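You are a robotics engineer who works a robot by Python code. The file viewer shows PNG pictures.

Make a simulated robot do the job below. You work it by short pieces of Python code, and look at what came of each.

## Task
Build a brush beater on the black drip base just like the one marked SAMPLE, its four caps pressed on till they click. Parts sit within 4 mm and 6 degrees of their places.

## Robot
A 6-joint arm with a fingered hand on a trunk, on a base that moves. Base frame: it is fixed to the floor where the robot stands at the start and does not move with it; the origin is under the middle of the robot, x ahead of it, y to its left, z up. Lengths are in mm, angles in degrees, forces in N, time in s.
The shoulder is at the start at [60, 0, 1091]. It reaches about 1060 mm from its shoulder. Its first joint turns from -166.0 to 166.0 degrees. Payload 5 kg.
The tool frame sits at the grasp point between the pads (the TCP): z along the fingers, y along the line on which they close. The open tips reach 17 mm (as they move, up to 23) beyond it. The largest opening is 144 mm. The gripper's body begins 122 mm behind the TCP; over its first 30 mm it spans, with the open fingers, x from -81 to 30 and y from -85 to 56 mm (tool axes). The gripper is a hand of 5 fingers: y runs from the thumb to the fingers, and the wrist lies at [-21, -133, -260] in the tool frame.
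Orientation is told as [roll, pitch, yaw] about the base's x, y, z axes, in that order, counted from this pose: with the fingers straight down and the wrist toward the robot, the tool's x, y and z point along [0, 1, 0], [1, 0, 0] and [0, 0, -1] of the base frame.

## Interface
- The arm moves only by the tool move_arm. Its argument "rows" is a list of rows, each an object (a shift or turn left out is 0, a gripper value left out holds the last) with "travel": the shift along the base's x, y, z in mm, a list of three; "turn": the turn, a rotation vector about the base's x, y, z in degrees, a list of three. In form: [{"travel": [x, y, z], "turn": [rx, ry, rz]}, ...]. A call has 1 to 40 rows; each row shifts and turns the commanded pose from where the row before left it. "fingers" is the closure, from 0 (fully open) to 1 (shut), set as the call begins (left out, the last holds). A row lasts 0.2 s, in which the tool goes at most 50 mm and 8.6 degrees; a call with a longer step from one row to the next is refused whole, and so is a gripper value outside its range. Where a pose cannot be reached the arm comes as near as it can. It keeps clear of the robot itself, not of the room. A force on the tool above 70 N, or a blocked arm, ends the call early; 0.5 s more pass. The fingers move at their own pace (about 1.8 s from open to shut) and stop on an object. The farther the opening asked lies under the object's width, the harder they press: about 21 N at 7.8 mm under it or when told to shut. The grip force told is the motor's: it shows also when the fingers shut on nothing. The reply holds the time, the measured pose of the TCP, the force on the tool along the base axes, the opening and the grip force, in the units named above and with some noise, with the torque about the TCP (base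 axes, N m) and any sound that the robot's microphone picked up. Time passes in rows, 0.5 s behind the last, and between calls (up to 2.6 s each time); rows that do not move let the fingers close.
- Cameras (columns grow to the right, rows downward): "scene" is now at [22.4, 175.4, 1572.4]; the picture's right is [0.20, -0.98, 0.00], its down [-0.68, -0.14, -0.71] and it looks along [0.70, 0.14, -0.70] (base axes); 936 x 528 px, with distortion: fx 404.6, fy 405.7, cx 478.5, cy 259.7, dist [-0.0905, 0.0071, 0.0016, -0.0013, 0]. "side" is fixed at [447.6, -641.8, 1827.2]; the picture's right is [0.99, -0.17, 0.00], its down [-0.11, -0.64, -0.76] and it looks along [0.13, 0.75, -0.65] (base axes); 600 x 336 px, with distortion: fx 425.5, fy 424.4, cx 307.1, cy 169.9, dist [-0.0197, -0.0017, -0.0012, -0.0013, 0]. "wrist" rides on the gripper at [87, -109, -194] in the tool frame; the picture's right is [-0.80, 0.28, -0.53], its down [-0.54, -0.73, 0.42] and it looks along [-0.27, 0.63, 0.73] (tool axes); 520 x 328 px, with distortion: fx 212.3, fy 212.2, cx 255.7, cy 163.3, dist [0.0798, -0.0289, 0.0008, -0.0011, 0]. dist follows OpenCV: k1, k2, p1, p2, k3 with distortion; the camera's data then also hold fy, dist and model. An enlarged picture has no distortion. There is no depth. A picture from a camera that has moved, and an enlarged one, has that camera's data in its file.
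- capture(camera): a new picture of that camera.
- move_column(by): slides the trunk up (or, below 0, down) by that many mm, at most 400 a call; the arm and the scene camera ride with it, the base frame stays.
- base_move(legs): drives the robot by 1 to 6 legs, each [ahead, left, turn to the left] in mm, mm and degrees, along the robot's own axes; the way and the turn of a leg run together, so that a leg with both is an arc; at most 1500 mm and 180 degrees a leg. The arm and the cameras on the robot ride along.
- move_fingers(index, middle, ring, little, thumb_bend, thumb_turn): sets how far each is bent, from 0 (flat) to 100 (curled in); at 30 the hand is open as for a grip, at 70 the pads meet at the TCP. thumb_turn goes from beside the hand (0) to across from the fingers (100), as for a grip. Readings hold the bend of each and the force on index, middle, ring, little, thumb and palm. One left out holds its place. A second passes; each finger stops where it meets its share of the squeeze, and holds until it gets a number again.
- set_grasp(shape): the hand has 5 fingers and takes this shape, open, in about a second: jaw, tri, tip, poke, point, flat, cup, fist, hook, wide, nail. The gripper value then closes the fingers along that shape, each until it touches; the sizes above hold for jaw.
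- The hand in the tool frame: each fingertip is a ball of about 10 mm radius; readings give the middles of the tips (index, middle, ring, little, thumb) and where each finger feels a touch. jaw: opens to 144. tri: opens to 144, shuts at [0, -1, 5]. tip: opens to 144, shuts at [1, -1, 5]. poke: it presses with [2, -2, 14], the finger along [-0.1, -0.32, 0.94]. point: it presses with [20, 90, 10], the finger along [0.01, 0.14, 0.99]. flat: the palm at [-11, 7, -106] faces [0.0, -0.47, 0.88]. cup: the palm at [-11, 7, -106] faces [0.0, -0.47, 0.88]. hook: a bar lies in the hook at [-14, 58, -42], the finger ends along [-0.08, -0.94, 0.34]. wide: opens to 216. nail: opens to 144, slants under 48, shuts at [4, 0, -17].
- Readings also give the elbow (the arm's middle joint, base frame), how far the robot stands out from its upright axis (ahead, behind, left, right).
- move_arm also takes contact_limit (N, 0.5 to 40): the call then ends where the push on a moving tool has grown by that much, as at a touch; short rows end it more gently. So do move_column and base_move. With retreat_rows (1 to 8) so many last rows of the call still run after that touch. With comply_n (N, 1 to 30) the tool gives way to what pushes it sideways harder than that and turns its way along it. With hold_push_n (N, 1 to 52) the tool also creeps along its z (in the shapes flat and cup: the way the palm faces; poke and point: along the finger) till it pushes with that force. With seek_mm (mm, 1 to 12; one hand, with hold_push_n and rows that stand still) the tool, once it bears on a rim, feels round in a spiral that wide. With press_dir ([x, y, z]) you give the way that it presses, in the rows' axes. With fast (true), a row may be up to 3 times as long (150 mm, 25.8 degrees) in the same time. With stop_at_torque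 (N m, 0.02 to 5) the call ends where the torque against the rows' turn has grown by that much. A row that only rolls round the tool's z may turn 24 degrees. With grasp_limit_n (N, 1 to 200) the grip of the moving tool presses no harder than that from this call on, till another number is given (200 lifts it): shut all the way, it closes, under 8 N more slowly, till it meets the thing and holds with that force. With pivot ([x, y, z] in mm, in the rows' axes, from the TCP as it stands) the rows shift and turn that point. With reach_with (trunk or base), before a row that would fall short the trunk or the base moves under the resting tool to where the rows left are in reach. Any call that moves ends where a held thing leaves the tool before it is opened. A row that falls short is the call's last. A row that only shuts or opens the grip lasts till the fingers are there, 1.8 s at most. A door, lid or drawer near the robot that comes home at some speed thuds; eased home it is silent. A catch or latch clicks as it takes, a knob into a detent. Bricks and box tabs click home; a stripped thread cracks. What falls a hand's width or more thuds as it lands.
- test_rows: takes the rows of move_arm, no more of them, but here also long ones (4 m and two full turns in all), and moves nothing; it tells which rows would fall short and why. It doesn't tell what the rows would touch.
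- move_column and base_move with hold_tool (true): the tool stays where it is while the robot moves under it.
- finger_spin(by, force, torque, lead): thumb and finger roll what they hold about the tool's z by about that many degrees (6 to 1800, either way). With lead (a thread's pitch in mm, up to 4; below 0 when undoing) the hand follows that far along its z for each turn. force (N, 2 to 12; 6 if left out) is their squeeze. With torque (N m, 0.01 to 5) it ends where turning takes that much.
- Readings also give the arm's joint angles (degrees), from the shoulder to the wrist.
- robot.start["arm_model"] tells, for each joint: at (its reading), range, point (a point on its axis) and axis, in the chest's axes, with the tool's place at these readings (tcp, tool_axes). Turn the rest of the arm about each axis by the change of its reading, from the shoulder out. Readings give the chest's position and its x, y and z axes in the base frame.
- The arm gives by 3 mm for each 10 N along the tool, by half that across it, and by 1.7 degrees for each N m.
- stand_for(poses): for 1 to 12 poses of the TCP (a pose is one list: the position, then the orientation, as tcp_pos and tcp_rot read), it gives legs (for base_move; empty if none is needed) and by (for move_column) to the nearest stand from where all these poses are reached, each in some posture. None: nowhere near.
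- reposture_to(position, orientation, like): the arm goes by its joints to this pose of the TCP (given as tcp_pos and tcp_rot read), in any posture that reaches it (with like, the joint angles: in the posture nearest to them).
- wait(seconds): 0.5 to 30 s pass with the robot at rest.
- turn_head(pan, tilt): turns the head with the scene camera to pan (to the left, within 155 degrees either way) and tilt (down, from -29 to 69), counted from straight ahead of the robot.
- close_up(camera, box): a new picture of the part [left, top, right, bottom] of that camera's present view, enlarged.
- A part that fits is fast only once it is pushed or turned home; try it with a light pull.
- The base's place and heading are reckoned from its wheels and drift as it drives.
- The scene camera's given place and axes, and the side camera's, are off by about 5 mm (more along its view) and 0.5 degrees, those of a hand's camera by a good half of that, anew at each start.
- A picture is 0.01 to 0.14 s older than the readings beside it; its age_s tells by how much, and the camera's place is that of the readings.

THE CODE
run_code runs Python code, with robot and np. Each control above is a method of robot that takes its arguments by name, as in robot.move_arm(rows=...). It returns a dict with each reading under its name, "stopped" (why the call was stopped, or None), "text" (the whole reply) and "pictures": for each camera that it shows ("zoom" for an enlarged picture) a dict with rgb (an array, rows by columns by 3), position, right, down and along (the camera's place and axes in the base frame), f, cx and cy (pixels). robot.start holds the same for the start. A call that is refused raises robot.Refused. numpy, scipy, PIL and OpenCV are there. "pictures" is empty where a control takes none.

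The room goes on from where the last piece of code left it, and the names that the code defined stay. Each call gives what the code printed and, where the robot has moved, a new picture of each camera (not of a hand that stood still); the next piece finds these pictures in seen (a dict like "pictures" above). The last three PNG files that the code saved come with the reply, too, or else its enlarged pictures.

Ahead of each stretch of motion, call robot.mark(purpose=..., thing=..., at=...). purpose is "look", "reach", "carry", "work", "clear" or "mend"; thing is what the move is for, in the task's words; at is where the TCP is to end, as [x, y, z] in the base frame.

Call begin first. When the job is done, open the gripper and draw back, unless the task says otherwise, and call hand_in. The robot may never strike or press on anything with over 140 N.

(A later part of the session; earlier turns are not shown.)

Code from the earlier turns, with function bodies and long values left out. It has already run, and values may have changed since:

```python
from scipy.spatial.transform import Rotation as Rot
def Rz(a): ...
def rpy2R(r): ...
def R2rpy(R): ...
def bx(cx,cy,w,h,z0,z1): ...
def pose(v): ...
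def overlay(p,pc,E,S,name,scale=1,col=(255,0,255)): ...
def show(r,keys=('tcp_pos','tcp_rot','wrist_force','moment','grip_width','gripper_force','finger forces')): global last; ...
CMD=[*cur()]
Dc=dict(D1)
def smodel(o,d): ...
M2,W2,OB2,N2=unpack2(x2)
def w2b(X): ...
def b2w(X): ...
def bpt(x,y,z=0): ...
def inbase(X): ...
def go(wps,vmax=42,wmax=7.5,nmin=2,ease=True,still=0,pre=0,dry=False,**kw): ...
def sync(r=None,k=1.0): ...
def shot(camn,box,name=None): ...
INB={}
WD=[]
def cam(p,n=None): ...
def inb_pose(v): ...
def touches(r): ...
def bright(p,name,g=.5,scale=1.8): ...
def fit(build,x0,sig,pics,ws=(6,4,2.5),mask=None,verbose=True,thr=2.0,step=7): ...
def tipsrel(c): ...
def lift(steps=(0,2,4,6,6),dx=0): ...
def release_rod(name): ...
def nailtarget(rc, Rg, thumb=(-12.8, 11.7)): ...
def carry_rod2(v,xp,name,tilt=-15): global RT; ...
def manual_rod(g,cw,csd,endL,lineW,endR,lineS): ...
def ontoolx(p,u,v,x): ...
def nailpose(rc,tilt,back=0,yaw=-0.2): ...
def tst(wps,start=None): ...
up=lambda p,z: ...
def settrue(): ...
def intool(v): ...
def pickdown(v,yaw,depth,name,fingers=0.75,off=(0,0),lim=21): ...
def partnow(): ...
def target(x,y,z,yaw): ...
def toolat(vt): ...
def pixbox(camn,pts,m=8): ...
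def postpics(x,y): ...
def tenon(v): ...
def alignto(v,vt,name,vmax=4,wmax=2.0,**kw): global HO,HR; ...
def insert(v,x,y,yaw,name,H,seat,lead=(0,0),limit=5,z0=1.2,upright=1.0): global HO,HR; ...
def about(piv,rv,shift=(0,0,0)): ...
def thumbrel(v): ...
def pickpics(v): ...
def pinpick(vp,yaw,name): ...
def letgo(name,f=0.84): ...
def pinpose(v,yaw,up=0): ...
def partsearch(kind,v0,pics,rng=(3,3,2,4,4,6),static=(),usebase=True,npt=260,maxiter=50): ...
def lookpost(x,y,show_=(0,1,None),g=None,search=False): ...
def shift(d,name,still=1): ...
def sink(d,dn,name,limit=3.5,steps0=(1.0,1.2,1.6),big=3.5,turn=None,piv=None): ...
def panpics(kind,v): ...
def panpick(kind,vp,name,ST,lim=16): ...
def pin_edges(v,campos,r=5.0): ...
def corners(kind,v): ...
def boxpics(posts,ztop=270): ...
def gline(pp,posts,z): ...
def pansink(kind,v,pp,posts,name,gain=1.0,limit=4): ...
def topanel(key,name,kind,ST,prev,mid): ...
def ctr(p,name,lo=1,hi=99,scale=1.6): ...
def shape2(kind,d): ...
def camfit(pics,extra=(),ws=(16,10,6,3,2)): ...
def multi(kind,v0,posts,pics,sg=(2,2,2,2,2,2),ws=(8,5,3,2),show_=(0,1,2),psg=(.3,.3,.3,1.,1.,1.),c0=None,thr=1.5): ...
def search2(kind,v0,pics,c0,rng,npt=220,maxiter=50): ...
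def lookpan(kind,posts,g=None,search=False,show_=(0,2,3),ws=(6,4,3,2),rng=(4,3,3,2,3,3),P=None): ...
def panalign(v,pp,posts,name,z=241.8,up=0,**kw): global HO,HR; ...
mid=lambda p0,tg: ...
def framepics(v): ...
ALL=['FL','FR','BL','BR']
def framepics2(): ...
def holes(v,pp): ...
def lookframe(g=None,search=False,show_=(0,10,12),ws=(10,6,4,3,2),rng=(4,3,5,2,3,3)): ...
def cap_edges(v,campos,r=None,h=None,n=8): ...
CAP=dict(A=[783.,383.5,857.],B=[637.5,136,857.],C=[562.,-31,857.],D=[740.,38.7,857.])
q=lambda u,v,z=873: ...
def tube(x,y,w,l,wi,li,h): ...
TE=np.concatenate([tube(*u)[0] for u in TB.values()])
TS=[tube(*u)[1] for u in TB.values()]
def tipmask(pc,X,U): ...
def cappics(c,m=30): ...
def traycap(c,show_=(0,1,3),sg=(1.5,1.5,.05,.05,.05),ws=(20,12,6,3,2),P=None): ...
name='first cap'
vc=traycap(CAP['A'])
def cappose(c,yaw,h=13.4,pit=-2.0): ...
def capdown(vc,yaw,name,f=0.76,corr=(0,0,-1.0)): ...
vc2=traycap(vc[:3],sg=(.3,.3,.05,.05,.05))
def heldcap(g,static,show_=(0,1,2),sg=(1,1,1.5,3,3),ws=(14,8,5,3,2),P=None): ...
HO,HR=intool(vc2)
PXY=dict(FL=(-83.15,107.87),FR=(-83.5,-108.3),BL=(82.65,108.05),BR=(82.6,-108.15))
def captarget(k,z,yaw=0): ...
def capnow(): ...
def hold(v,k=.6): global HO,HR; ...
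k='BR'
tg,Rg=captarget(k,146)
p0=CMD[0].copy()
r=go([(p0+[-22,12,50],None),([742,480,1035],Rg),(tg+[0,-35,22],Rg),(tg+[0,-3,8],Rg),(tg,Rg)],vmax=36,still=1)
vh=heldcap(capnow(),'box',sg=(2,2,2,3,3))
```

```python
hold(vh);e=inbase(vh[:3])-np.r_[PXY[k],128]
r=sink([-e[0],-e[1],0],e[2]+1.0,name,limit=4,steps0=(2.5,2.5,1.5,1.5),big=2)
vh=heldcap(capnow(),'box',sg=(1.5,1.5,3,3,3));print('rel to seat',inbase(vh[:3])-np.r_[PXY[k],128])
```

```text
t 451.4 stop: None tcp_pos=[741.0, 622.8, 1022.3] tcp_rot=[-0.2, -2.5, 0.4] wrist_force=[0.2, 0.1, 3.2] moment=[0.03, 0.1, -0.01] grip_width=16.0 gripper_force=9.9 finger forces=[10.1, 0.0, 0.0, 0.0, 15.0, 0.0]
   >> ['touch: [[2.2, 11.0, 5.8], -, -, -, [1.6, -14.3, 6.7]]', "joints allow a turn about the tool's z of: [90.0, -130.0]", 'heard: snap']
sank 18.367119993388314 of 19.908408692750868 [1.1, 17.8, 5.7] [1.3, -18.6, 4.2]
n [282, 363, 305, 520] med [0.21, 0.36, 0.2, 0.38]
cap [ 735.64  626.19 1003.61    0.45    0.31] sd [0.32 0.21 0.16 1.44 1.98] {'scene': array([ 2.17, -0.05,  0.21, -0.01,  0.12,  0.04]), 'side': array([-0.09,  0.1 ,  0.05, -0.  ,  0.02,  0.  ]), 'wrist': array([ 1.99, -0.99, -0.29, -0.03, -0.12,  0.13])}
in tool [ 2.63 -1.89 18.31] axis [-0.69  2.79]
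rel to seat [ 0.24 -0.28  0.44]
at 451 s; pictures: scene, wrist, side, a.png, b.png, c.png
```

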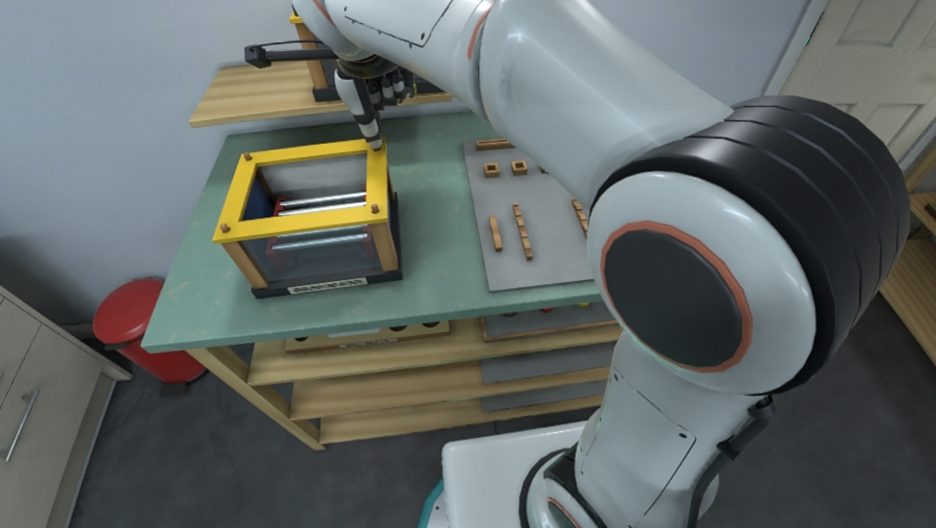

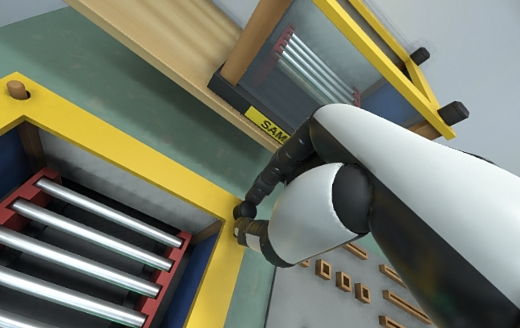

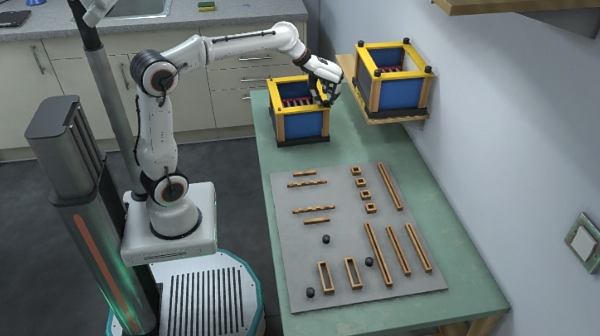

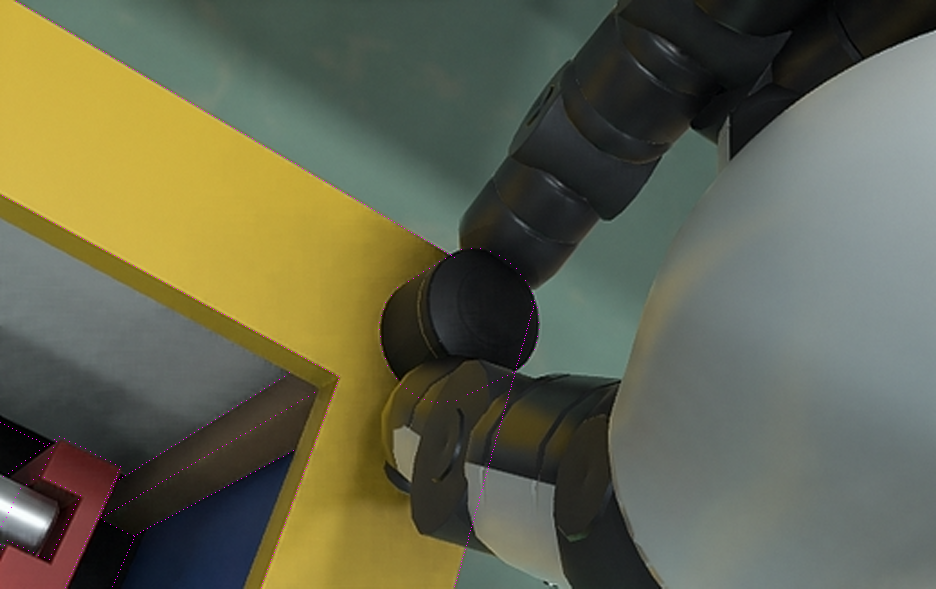

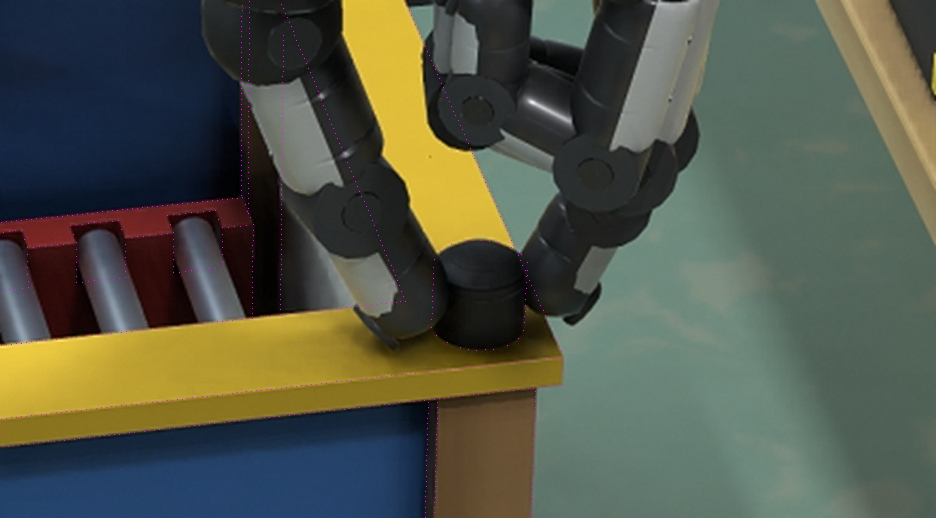

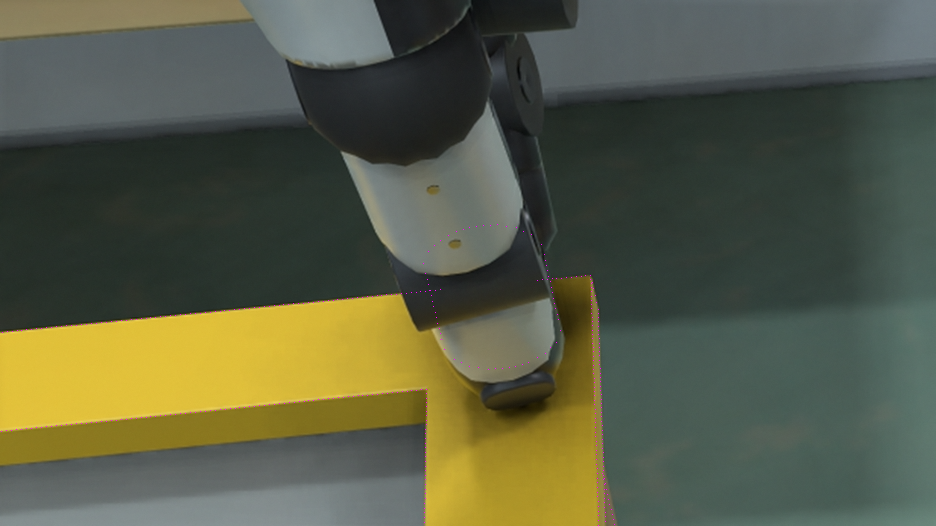

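```python
def framez(k,show_=(None,None,None)):
    x,y=PXY[k];loc=[bpt(x+a,y+b,z) for a in(-40,40) for b in(-30,30) for z in(100,150)]
    allp=[bpt(a,b,z) for a in(-104,104) for b in(-129,129) for z in(-24,150)]
    P=[shot('wrist',[10,40,400,328]),shot('side',pixbox('side',loc,6)),shot('side',pixbox('side',allp,5)),shot('scene',pixbox('scene',allp,5))]
    keep=INB.pop('frame');wd=len(WD)
    try: v,pp=multi('frame',inb_pose(keep[1]),[],P,sg=(.5,.5,2,1,1,.3),ws=(8,5,3,2),show_=show_)
    finally: INB['frame']=keep
    t,R=pose(v);print('frame top at the pins',{j:round(float(inbase(t+R@[*PXY[j],0])[2]),2) for j in ALL});return v
_=framez(k)
robot.mark(purpose='work',thing=name,at=(CMD[0]+[0,0,2.8]).tolist())
r=show(robot.move_arm(rows=[dict(travel=[0,0,1.4])]*2+[dict(travel=[0,0,0])]*3));CMD[0]=CMD[0]+[0,0,2.8];print(r['fingertips'][0],r['fingertips'][4])
_=framez(k,(1,None,None))
vh2=heldcap(vh+[0,0,1,0,0,0],'box',sg=(1,1,2,3,3),show_=(None,1,None));print('rel to seat',inbase(vh2[:3])-np.r_[PXY[k],128])
```

```text
n [375, 263, 381, 932] med [0.4, 0.37, 0.28, 0.23]
part [  0.05  -0.32 127.91   0.05   0.01  -0.15] sd [0.1  0.08 0.1  0.03 0.03 0.04]
{'scene': array([-0.91,  0.82, -0.73, -0.03, -0.06, -0.07]), 'side': array([-0.95,  0.46, -1.47,  0.02, -0.05, -0.  ]), 'wrist': array([ 2.8 , -0.91, -0.83, -0.02,  0.08, -0.12])}
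frame top at the pins {'FL': 128.01, 'FR': 127.83, 'BL': 127.99, 'BR': 127.81}
t 452.5 stop: None tcp_pos=[740.6, 620.7, 1022.8] tcp_rot=[-0.3, -2.5, 0.4] wrist_force=[0.3, 1.1, -1.3] moment=[0.0, -0.02, 0.03] grip_width=16.0 gripper_force=10.4 finger forces=[9.8, 0.0, 0.1, 0.0, 10.3, 0.0]
   >> ['mean force: [-0.45, 0.27, -1.0]', 'touch: [[2.1, 10.3, 5.8], -, -, -, [0.8, -11.2, 4.7]]', "joints allow a turn about the tool's z of: [90.0, -130.0]"]
[1.1, 17.8, 5.7] [1.7, -19.9, 3.9]
n [380, 259, 379, 925] med [0.33, 0.39, 0.33, 0.23]
part [ -0.05  -0.68 128.01   0.05  -0.05  -0.21] sd [0.1  0.08 0.1  0.03 0.03 0.04]
{'scene': array([-1.  ,  0.68, -0.69, -0.06, -0.07, -0.03]), 'side': array([-0.82,  0.57, -1.53,  0.02, -0.05,  0.  ]), 'wrist': array([ 0.7 , -0.65, -1.19, -0.01,  0.17, -0.12])}
frame top at the pins {'FL': 128.02, 'FR': 127.85, 'BL': 128.17, 'BR': 128.0}
n [290, 360, 302, 521] med [0.13, 0.35, 0.24, 0.43]
cap [ 735.77  625.91 1003.58    0.87    0.57] sd [0.34 0.21 0.16 1.43 2.06] {'scene': array([ 2.57, -0.03,  0.2 , -0.03,  0.14,  0.1 ]), 'side': array([-0.09,  0.19,  0.14, -0.  ,  0.01,  0.01]), 'wrist': array([ 0.2 ,  0.62, -0.52, -0.2 ,  0.05,  0.1 ])}
in tool [ 2.6  -1.79 18.94] axis [-1.32  2.9 ]
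rel to seat [ 0.35 -0.56  0.42]
at 453 s; pictures: scene, wrist, side, a.png, b.png
```

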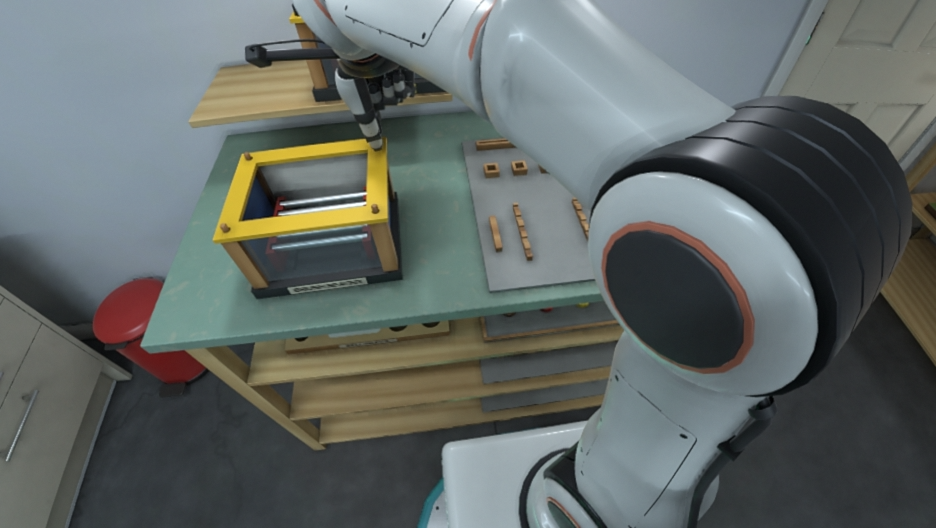

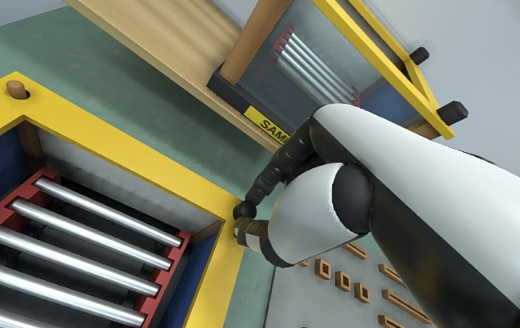

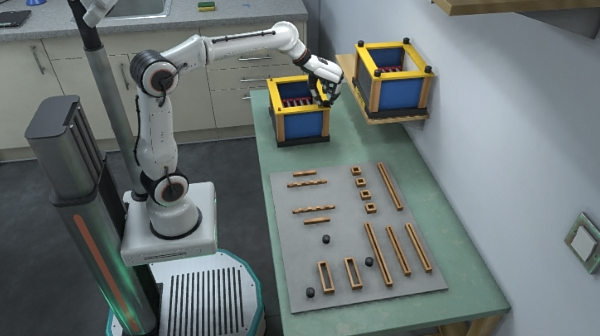

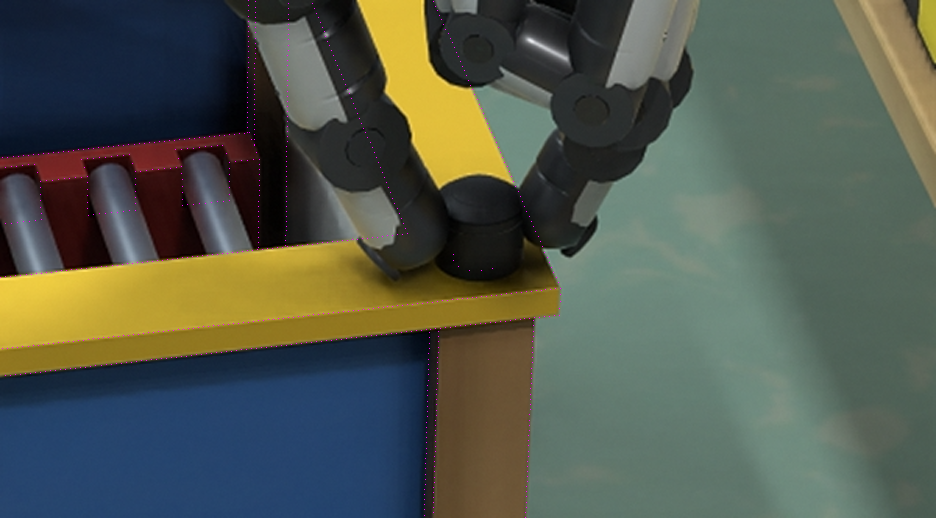

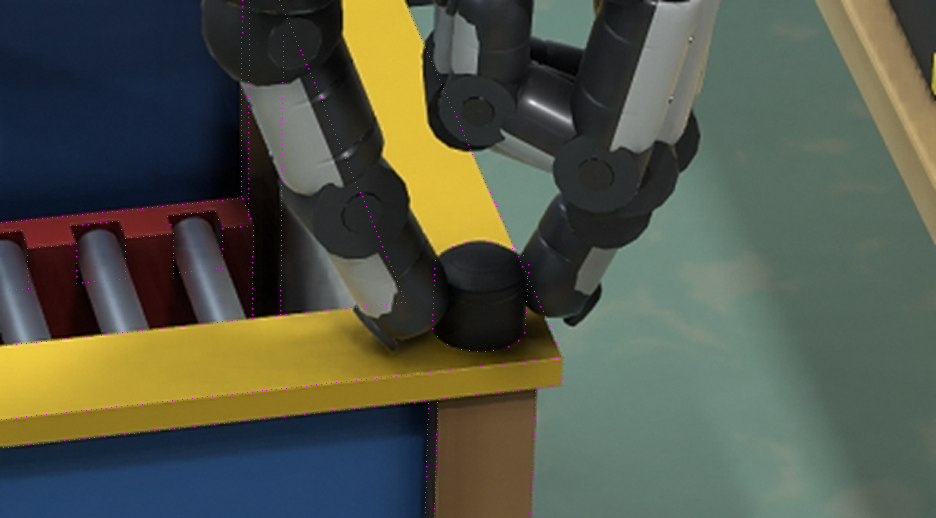

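```python
robot.mark(purpose='work',thing=name,at=(CMD[0]+[0,0,1.6]).tolist())
r=show(robot.move_arm(rows=[dict(travel=[0,0,1.6])]+[dict(travel=[0,0,0])]*3));CMD[0]=CMD[0]+[0,0,1.6];print(r['fingertips'][0],r['fingertips'][4])
_=framez(k,(1,None,None))
vh2=heldcap(vh+[0,0,1,0,0,0],'box',sg=(1,1,2,3,3),show_=(None,1,None));print('rel to seat',inbase(vh2[:3])-np.r_[PXY[k],128])
```

```text
t 453.8 stop: None tcp_pos=[740.5, 620.6, 1024.6] tcp_rot=[-0.4, -2.5, 0.3] wrist_force=[0.6, 0.2, -1.8] moment=[0.05, -0.02, -0.04] grip_width=14.4 gripper_force=8.1 finger forces=[8.9, 0.0, 0.1, 0.1, 8.9, 0.1]
   >> ['mean force: [0.1, 0.33, -2.05]', 'touch: [[2.0, 11.2, 5.6], -, -, -, [1.5, -10.2, 5.2]]', "joints allow a turn about the tool's z of: [90.0, -130.0]"]
[1.1, 17.8, 5.7] [-0.4, -19.3, 3.5]
n [378, 263, 380, 925] med [0.36, 0.46, 0.33, 0.24]
part [ -0.15  -0.51 128.4   -0.2   -0.07  -0.26] sd [0.1  0.09 0.1  0.03 0.03 0.04]
{'scene': array([-0.6 ,  0.46, -1.07, -0.02, -0.06, -0.04]), 'side': array([-1.84,  1.54, -2.11,  0.03, -0.03, -0.05]), 'wrist': array([ 1.49, -0.15, -1.56, -0.03,  0.19, -0.1 ])}
frame top at the pins {'FL': 127.93, 'FR': 128.67, 'BL': 128.14, 'BR': 128.87}
n [287, 369, 309, 512] med [0.14, 0.39, 0.25, 0.46]
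cap [ 736.06  625.77 1003.6     1.03    1.06] sd [0.29 0.14 0.15 1.2  1.88] {'scene': array([ 2.63, -0.43, -0.3 ,  0.08,  0.18,  0.03]), 'side': array([-0.09, -0.11, -0.14, -0.02,  0.02, -0.  ]), 'wrist': array([ 1.02,  0.47, -1.67, -0.1 ,  0.04,  0.03])}
in tool [ 2.49 -1.6  19.63] axis [-1.42  3.51]
rel to seat [ 0.64 -0.71  0.44]
at 454 s; pictures: scene, wrist, side, a.png, b.png
```

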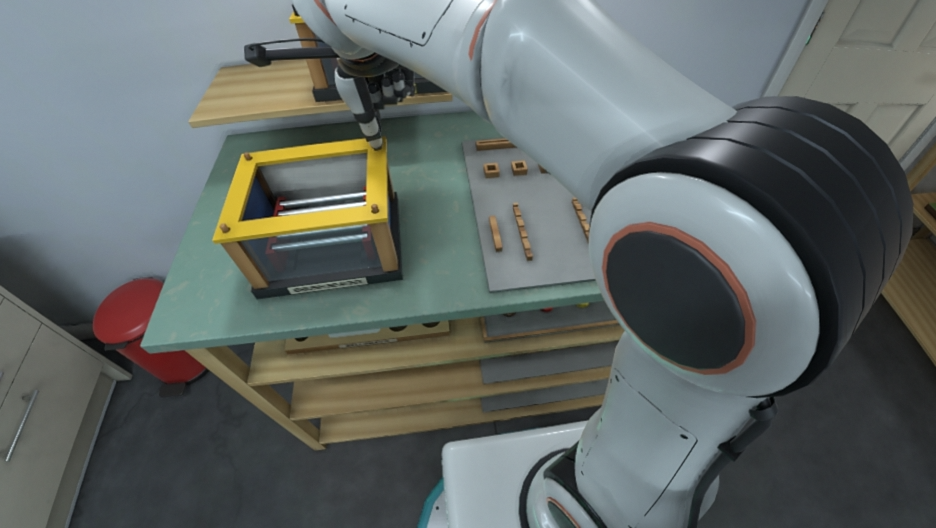

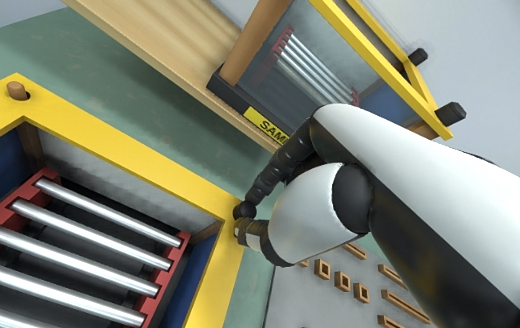

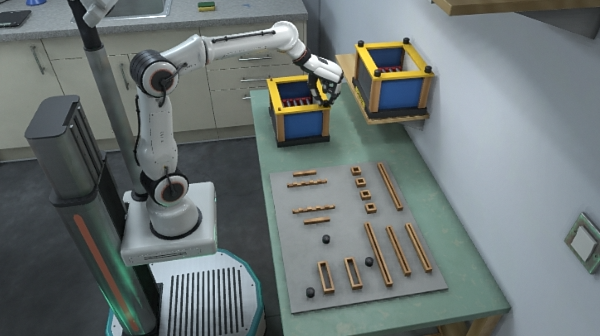

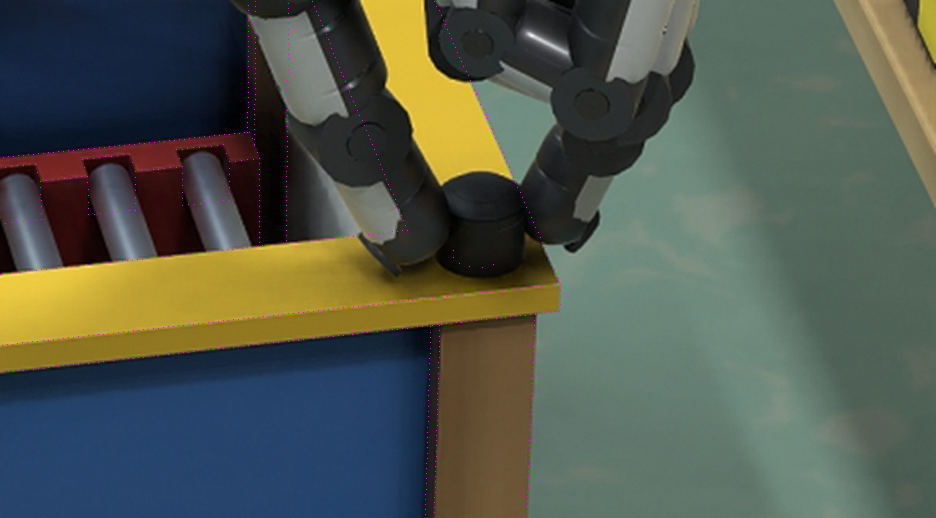

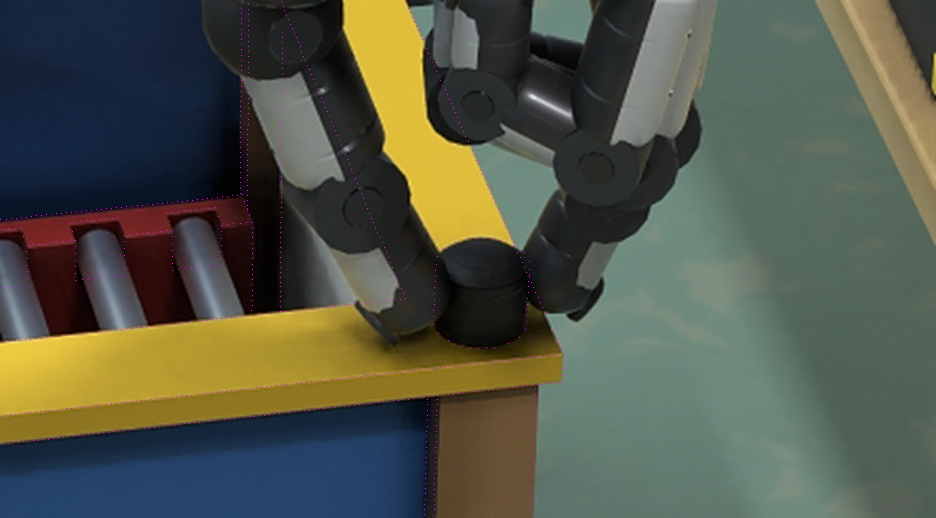

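```python
def nextcap(prev,key,name,yaw,mid,back=2.4):
    robot.mark(purpose='work',thing=prev,at=(CMD[0]-[0,0,back]).tolist())
    r=show(robot.move_arm(rows=[dict(travel=[0,0,-back])]));r=letgo(prev,0.66);sync(r,1);p0=CMD[0].copy()
    tg,Rg=cappose(CAP[key],yaw);hv=tg+[0,0,26]
    robot.mark(purpose='reach',thing=name,at=hv.tolist())
    r=go([(p0+[0,0,26],None)]+mid(p0,hv,Rg)+[(hv+[0,14,24],Rg),(hv,Rg)],vmax=42,still=1);print(r['fingertips'][0],r['fingertips'][4])
    return traycap(CAP[key])
name='second cap'
vc=nextcap('first cap','B',name,0,lambda p0,hv,Rg:[(p0+[-8,-50,40],None),([680,330,990],Rg)])
```

```text
t 454.5 stop: None tcp_pos=[741.0, 622.3, 1021.9] tcp_rot=[-0.3, -2.5, 0.3] wrist_force=[-0.1, -0.1, 0.7] moment=[-0.01, -0.01, 0.02] grip_width=15.7 gripper_force=4.8 finger forces=[4.7, 0.0, 0.1, 0.1, 5.2, 0.0]
   >> ['touch: [[1.4, 11.6, 6.1], -, -, -, [1.2, -10.5, 4.7]]', "joints allow a turn about the tool's z of: [90.0, -130.0]"]
t 456.2 stop: None tcp_pos=[740.5, 621.9, 1024.1] tcp_rot=[-0.2, -2.3, 0.3] wrist_force=[-0.9, 0.1, 3.3] moment=[0.01, 0.12, 0.01] grip_width=53.5 gripper_force=0.2 finger forces=[0.1, 0.0, 0.1, 0.0, 2.4, 0.0]
   >> ['mean force: [-0.12, -0.01, 1.12]', 'touch: [-, -, -, -, [5.1, -46.9, 18.2]]', "joints allow a turn about the tool's z of: [90.0, -130.0]"]
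[0.6, 35.3, 5.4] [-0.3, -40.9, 5.2]
t 460.5 stop: None tcp_pos=[644.2, 133.7, 899.7] tcp_rot=[-0.2, -2.0, 0.0] wrist_force=[0.2, 0.1, -0.1] moment=[0.01, -0.01, -0.03] grip_width=48.8 gripper_force=0.2 finger forces=[0.0, 0.0, 0.2, 0.0, 0.0, 0.1]
   >> ["joints allow a turn about the tool's z of: [20.0, -90.0]"]
   cmd [643.6  133.53 901.02] [ 0. -2.  0.] err [ 0.55  0.37 -0.95] [-0.17 -0.02 -0.01] rows 17
[0.6, 35.3, 5.4] [-0.1, -36.0, 5.1]
n [25, 38, 40, 273] med [0.09, 0.06, 0.42, 0.15]
cap [637.39 135.09 857.     0.     0.  ] sd [0.2  0.2  0.05 0.05 0.05] {'scene': array([-0.36,  0.18,  0.02,  0.01,  0.03, -0.01]), 'side': array([-0.09, -0.01, -0.04, -0.01,  0.02,  0.01]), 'wrist': array([ 0.13, -0.89, -1.54, -0.02, -0.01, -0.02])}
tool [639.12 135.1  898.84] [638.66 134.12 900.64] [-0.15 -2.05 -0.03] cap in tool [ 0.1  -3.22 41.75]
at 461 s; pictures: scene, wrist, side, a.png, b.png, c.png
```

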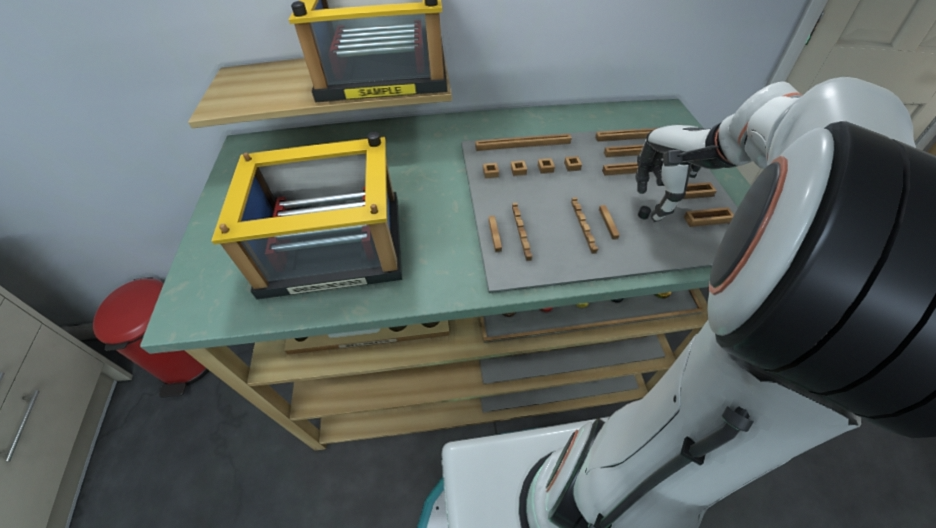

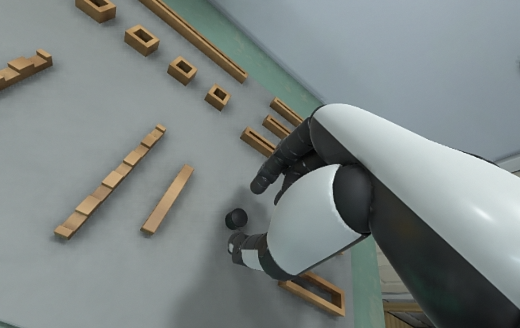

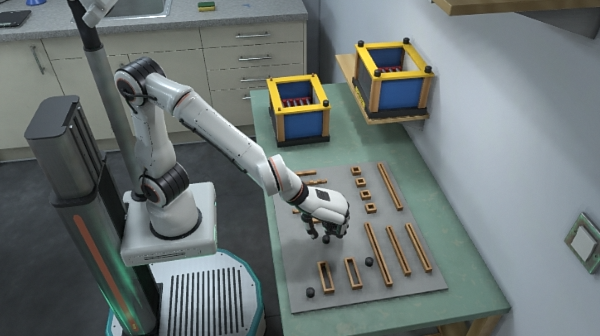

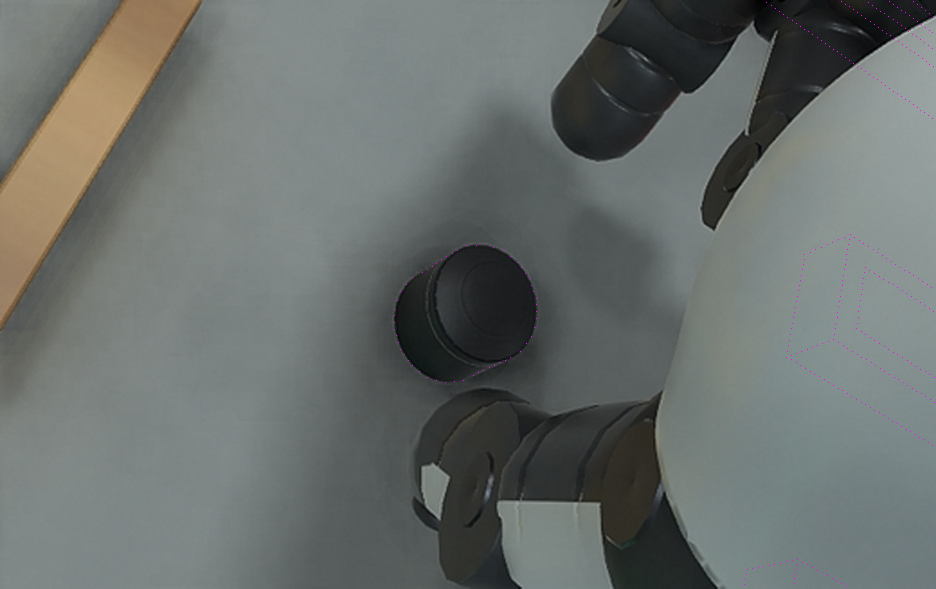

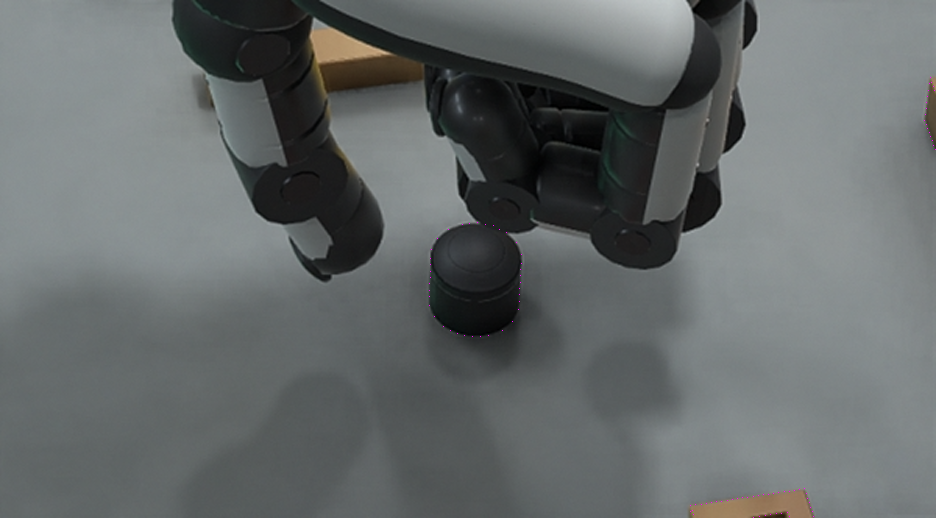

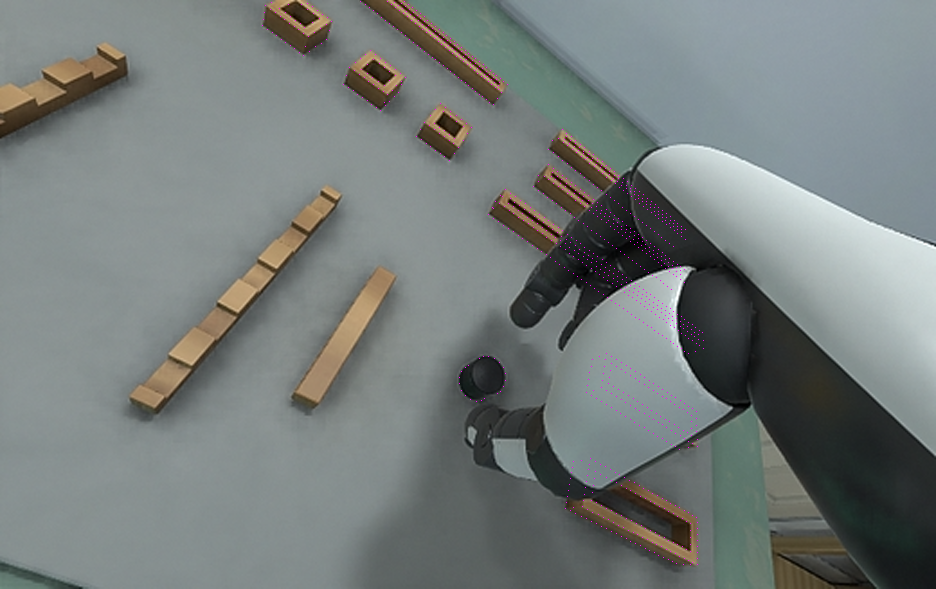

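```python
r=capdown(vc,0,name,f=0.73,corr=(0,0,-.6))
vc2=traycap(vc[:3],sg=(.3,.3,.05,.05,.05),show_=(0,1,None))
```

```text
t 462.8 stop: stopped in row 6: the force on the tool changed by as much as was asked; the commanded pose now lies on the row's line, as far along as the tool got tcp_pos=[643.9, 130.5, 876.9] tcp_rot=[-0.1, -1.9, 0.0] wrist_force=[-0.3, 0.1, 1.6] moment=[0.01, 0.06, -0.01] grip_width=38.4 gripper_force=0.1 finger forces=[0.0, 0.1, 0.0, 0.0, 2.0, 0.0]
   >> ['touch: [-, -, -, -, [6.4, -33.9, 17.5]]', "joints allow a turn about the tool's z of: [20.0, -90.0]", "stopped in row 6: the force on the tool changed by as much as was asked; the commanded pose now lies on the row's line, as far along as the tool got"]
   now [643.98 131.19 877.  ] [-0.16 -1.91 -0.  ]
[-0.5, 30.5, 5.9] [-0.3, -31.0, 4.0]
n [22, 27, 42, 240] med [0.11, 0.08, 0.3, 0.16]
cap [637.44 135.16 857.01   0.     0.  ] sd [0.18 0.18 0.05 0.05 0.05] {'scene': array([-0.29,  0.15, -0.  ,  0.01,  0.02, -0.01]), 'side': array([-0.08, -0.01, -0.04, -0.01,  0.01,  0.01]), 'wrist': array([-1.36, -0.48, -0.96,  0.04, -0.03,  0.01])}
tool [637.72 133.55 876.05] [638.87 131.67 876.91] [-0.18 -1.94  0.  ] cap in tool [ 1.67 -0.93 19.02]
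at 463 s; pictures: scene, wrist, side, a.png, b.png
```

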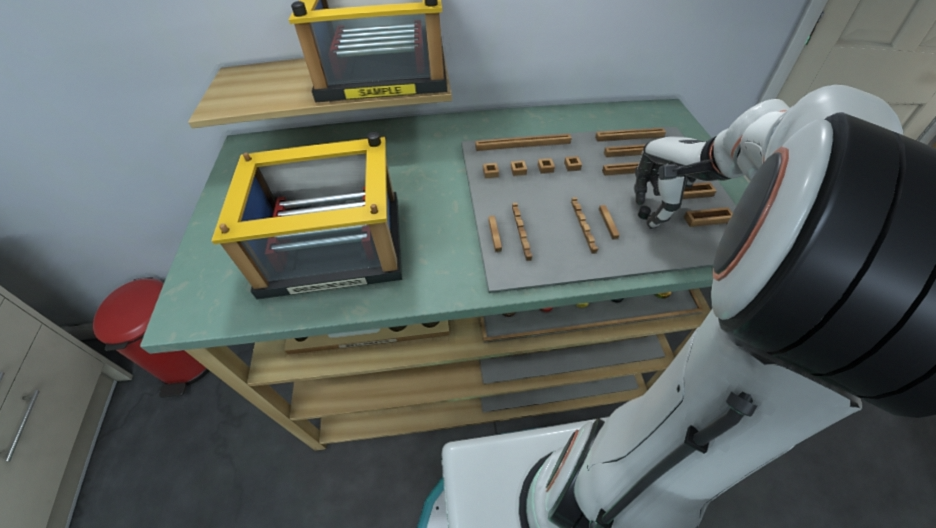

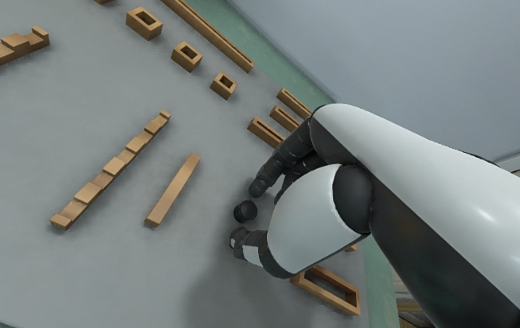

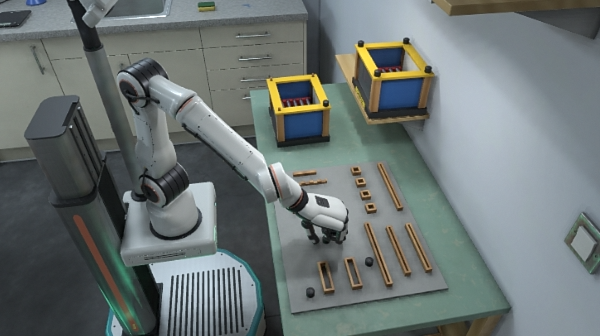

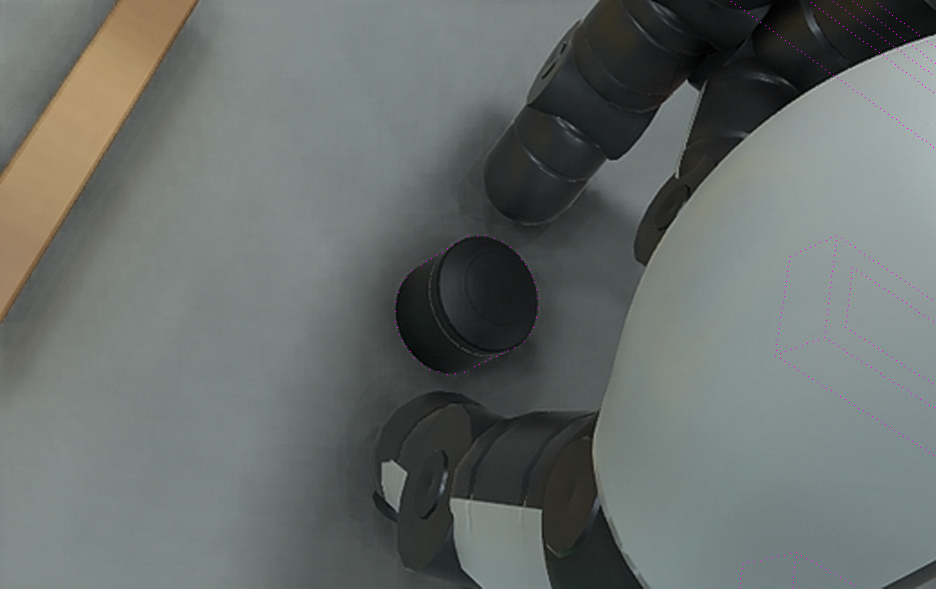

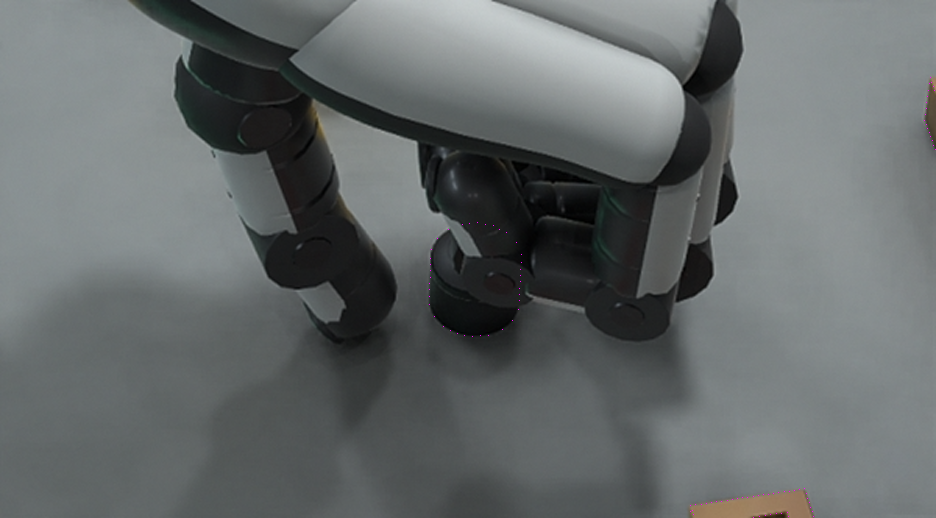

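```python
def capgrip(vc2,name):
    global HO,HR
    HO,HR=intool(vc2);HO=np.array([HO[0]+.7,-1.9,HO[2]-.1]);HR=Rot.from_rotvec(np.radians([0.,0,0])).as_matrix()@HR;settrue()
    robot.mark(purpose='reach',thing=name,at=CMD[0].tolist())
    r=show(robot.move_arm(rows=[dict(travel=[0,0,0])],fingers=1,grasp_limit_n=10));print(r['fingertips'][0],r['fingertips'][4])
    tc=touches(r);return tc is not None and tc[0] is not None and tc[4] is not None and 12<r['grip_width']<22
def capcarry(k,name,mid,yaw=0):
    tg,Rg=captarget(k,146,yaw);print(tg,R2rpy(Rg));p0=CMD[0].copy()
    robot.mark(purpose='carry',thing=name,at=tg.tolist())
    r=go([(p0+[0,0,24],None)]+mid(p0,tg,Rg)+[(tg+[0,-3,8],Rg),(tg,Rg)],vmax=38,still=1);print(r['fingertips'][0],r['fingertips'][4])
    if r['stopped']: return None
    vh=heldcap(capnow(),'box',sg=(2,2,2,3,3),ws=(20,12,8,5,3,2));print('rel to pin',inbase(vh[:3])-np.r_[PXY[k],140.1]);return vh
k='BL'
if capgrip(vc2,name):
    vh=capcarry(k,name,lambda p0,tg,Rg:[(p0+[8,45,75],None),([690,440,1050],Rg),([722,680,1068],Rg),(tg+[-1,-35,21],Rg)])
```

```text
t 464.3 stop: None tcp_pos=[643.4, 130.5, 876.8] tcp_rot=[-0.2, -2.0, 0.1] wrist_force=[0.5, 0.4, 1.8] moment=[0.0, 0.03, 0.0] grip_width=17.1 gripper_force=4.1 finger forces=[5.2, 0.0, 0.0, 0.0, 6.4, 0.0]
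   >> ['mean force: [-0.82, 0.23, 2.4]', 'touch: [[2.7, 9.9, 5.7], -, -, -, [2.9, -12.6, 7.7]]', "joints allow a turn about the tool's z of: [20.0, -90.0]"]
[0.4, 18.6, 6.5] [-0.2, -19.3, 3.6]
[ 736.41  839.83 1040.24] [-0.18 -1.94  0.  ]
t 467.8 stop: stopped in row 15: the held thing left the tool; the commanded pose is now the measured one tcp_pos=[702.3, 535.6, 1062.2] tcp_rot=[-0.3, -2.1, -0.3] wrist_force=[-0.7, -0.3, 0.1] moment=[-0.03, 0.04, -0.02] grip_width=3.2 gripper_force=0.1 finger forces=[0.0, 0.0, 0.0, 0.1, 0.0, 0.0]
   >> ["joints allow a turn about the tool's z of: [100.0, -120.0]", 'heard: thud', 'stopped in row 15: the held thing left the tool; the commanded pose is now the measured one']
   now [ 703.08  535.91 1062.3 ] [-0.37 -2.1  -0.31]
[2.7, 11.4, 6.5] [-0.1, -12.0, 4.2]
at 468 s; pictures: scene, wrist, side
```

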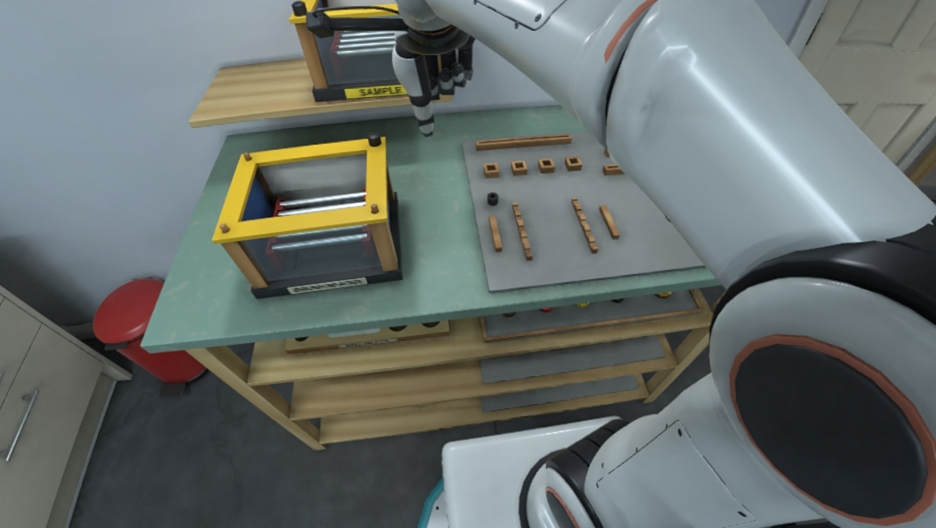

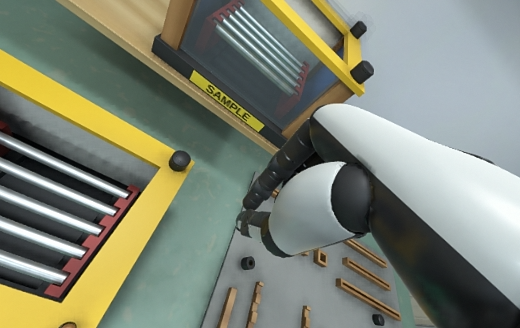

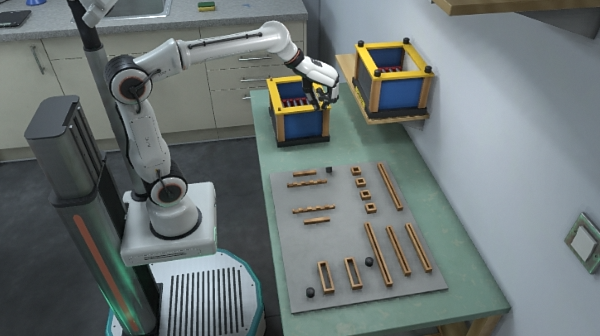

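```python
pa=shot('side',[312,158,346,182]);bright(pa,'a.png',.55,1.6)
pb=shot('scene',[470,184,516,214]);bright(pb,'b.png',.55,1)
pc=shot('wrist',[222,244,276,284]);bright(pc,'c.png',.55,1.8)
print(pa['rgb'].shape,pb['rgb'].shape,pc['rgb'].shape)
```

```text
(332, 600, 3) (526, 936, 3) (327, 520, 3)
at 468 s; pictures: a.png, b.png, c.png
```

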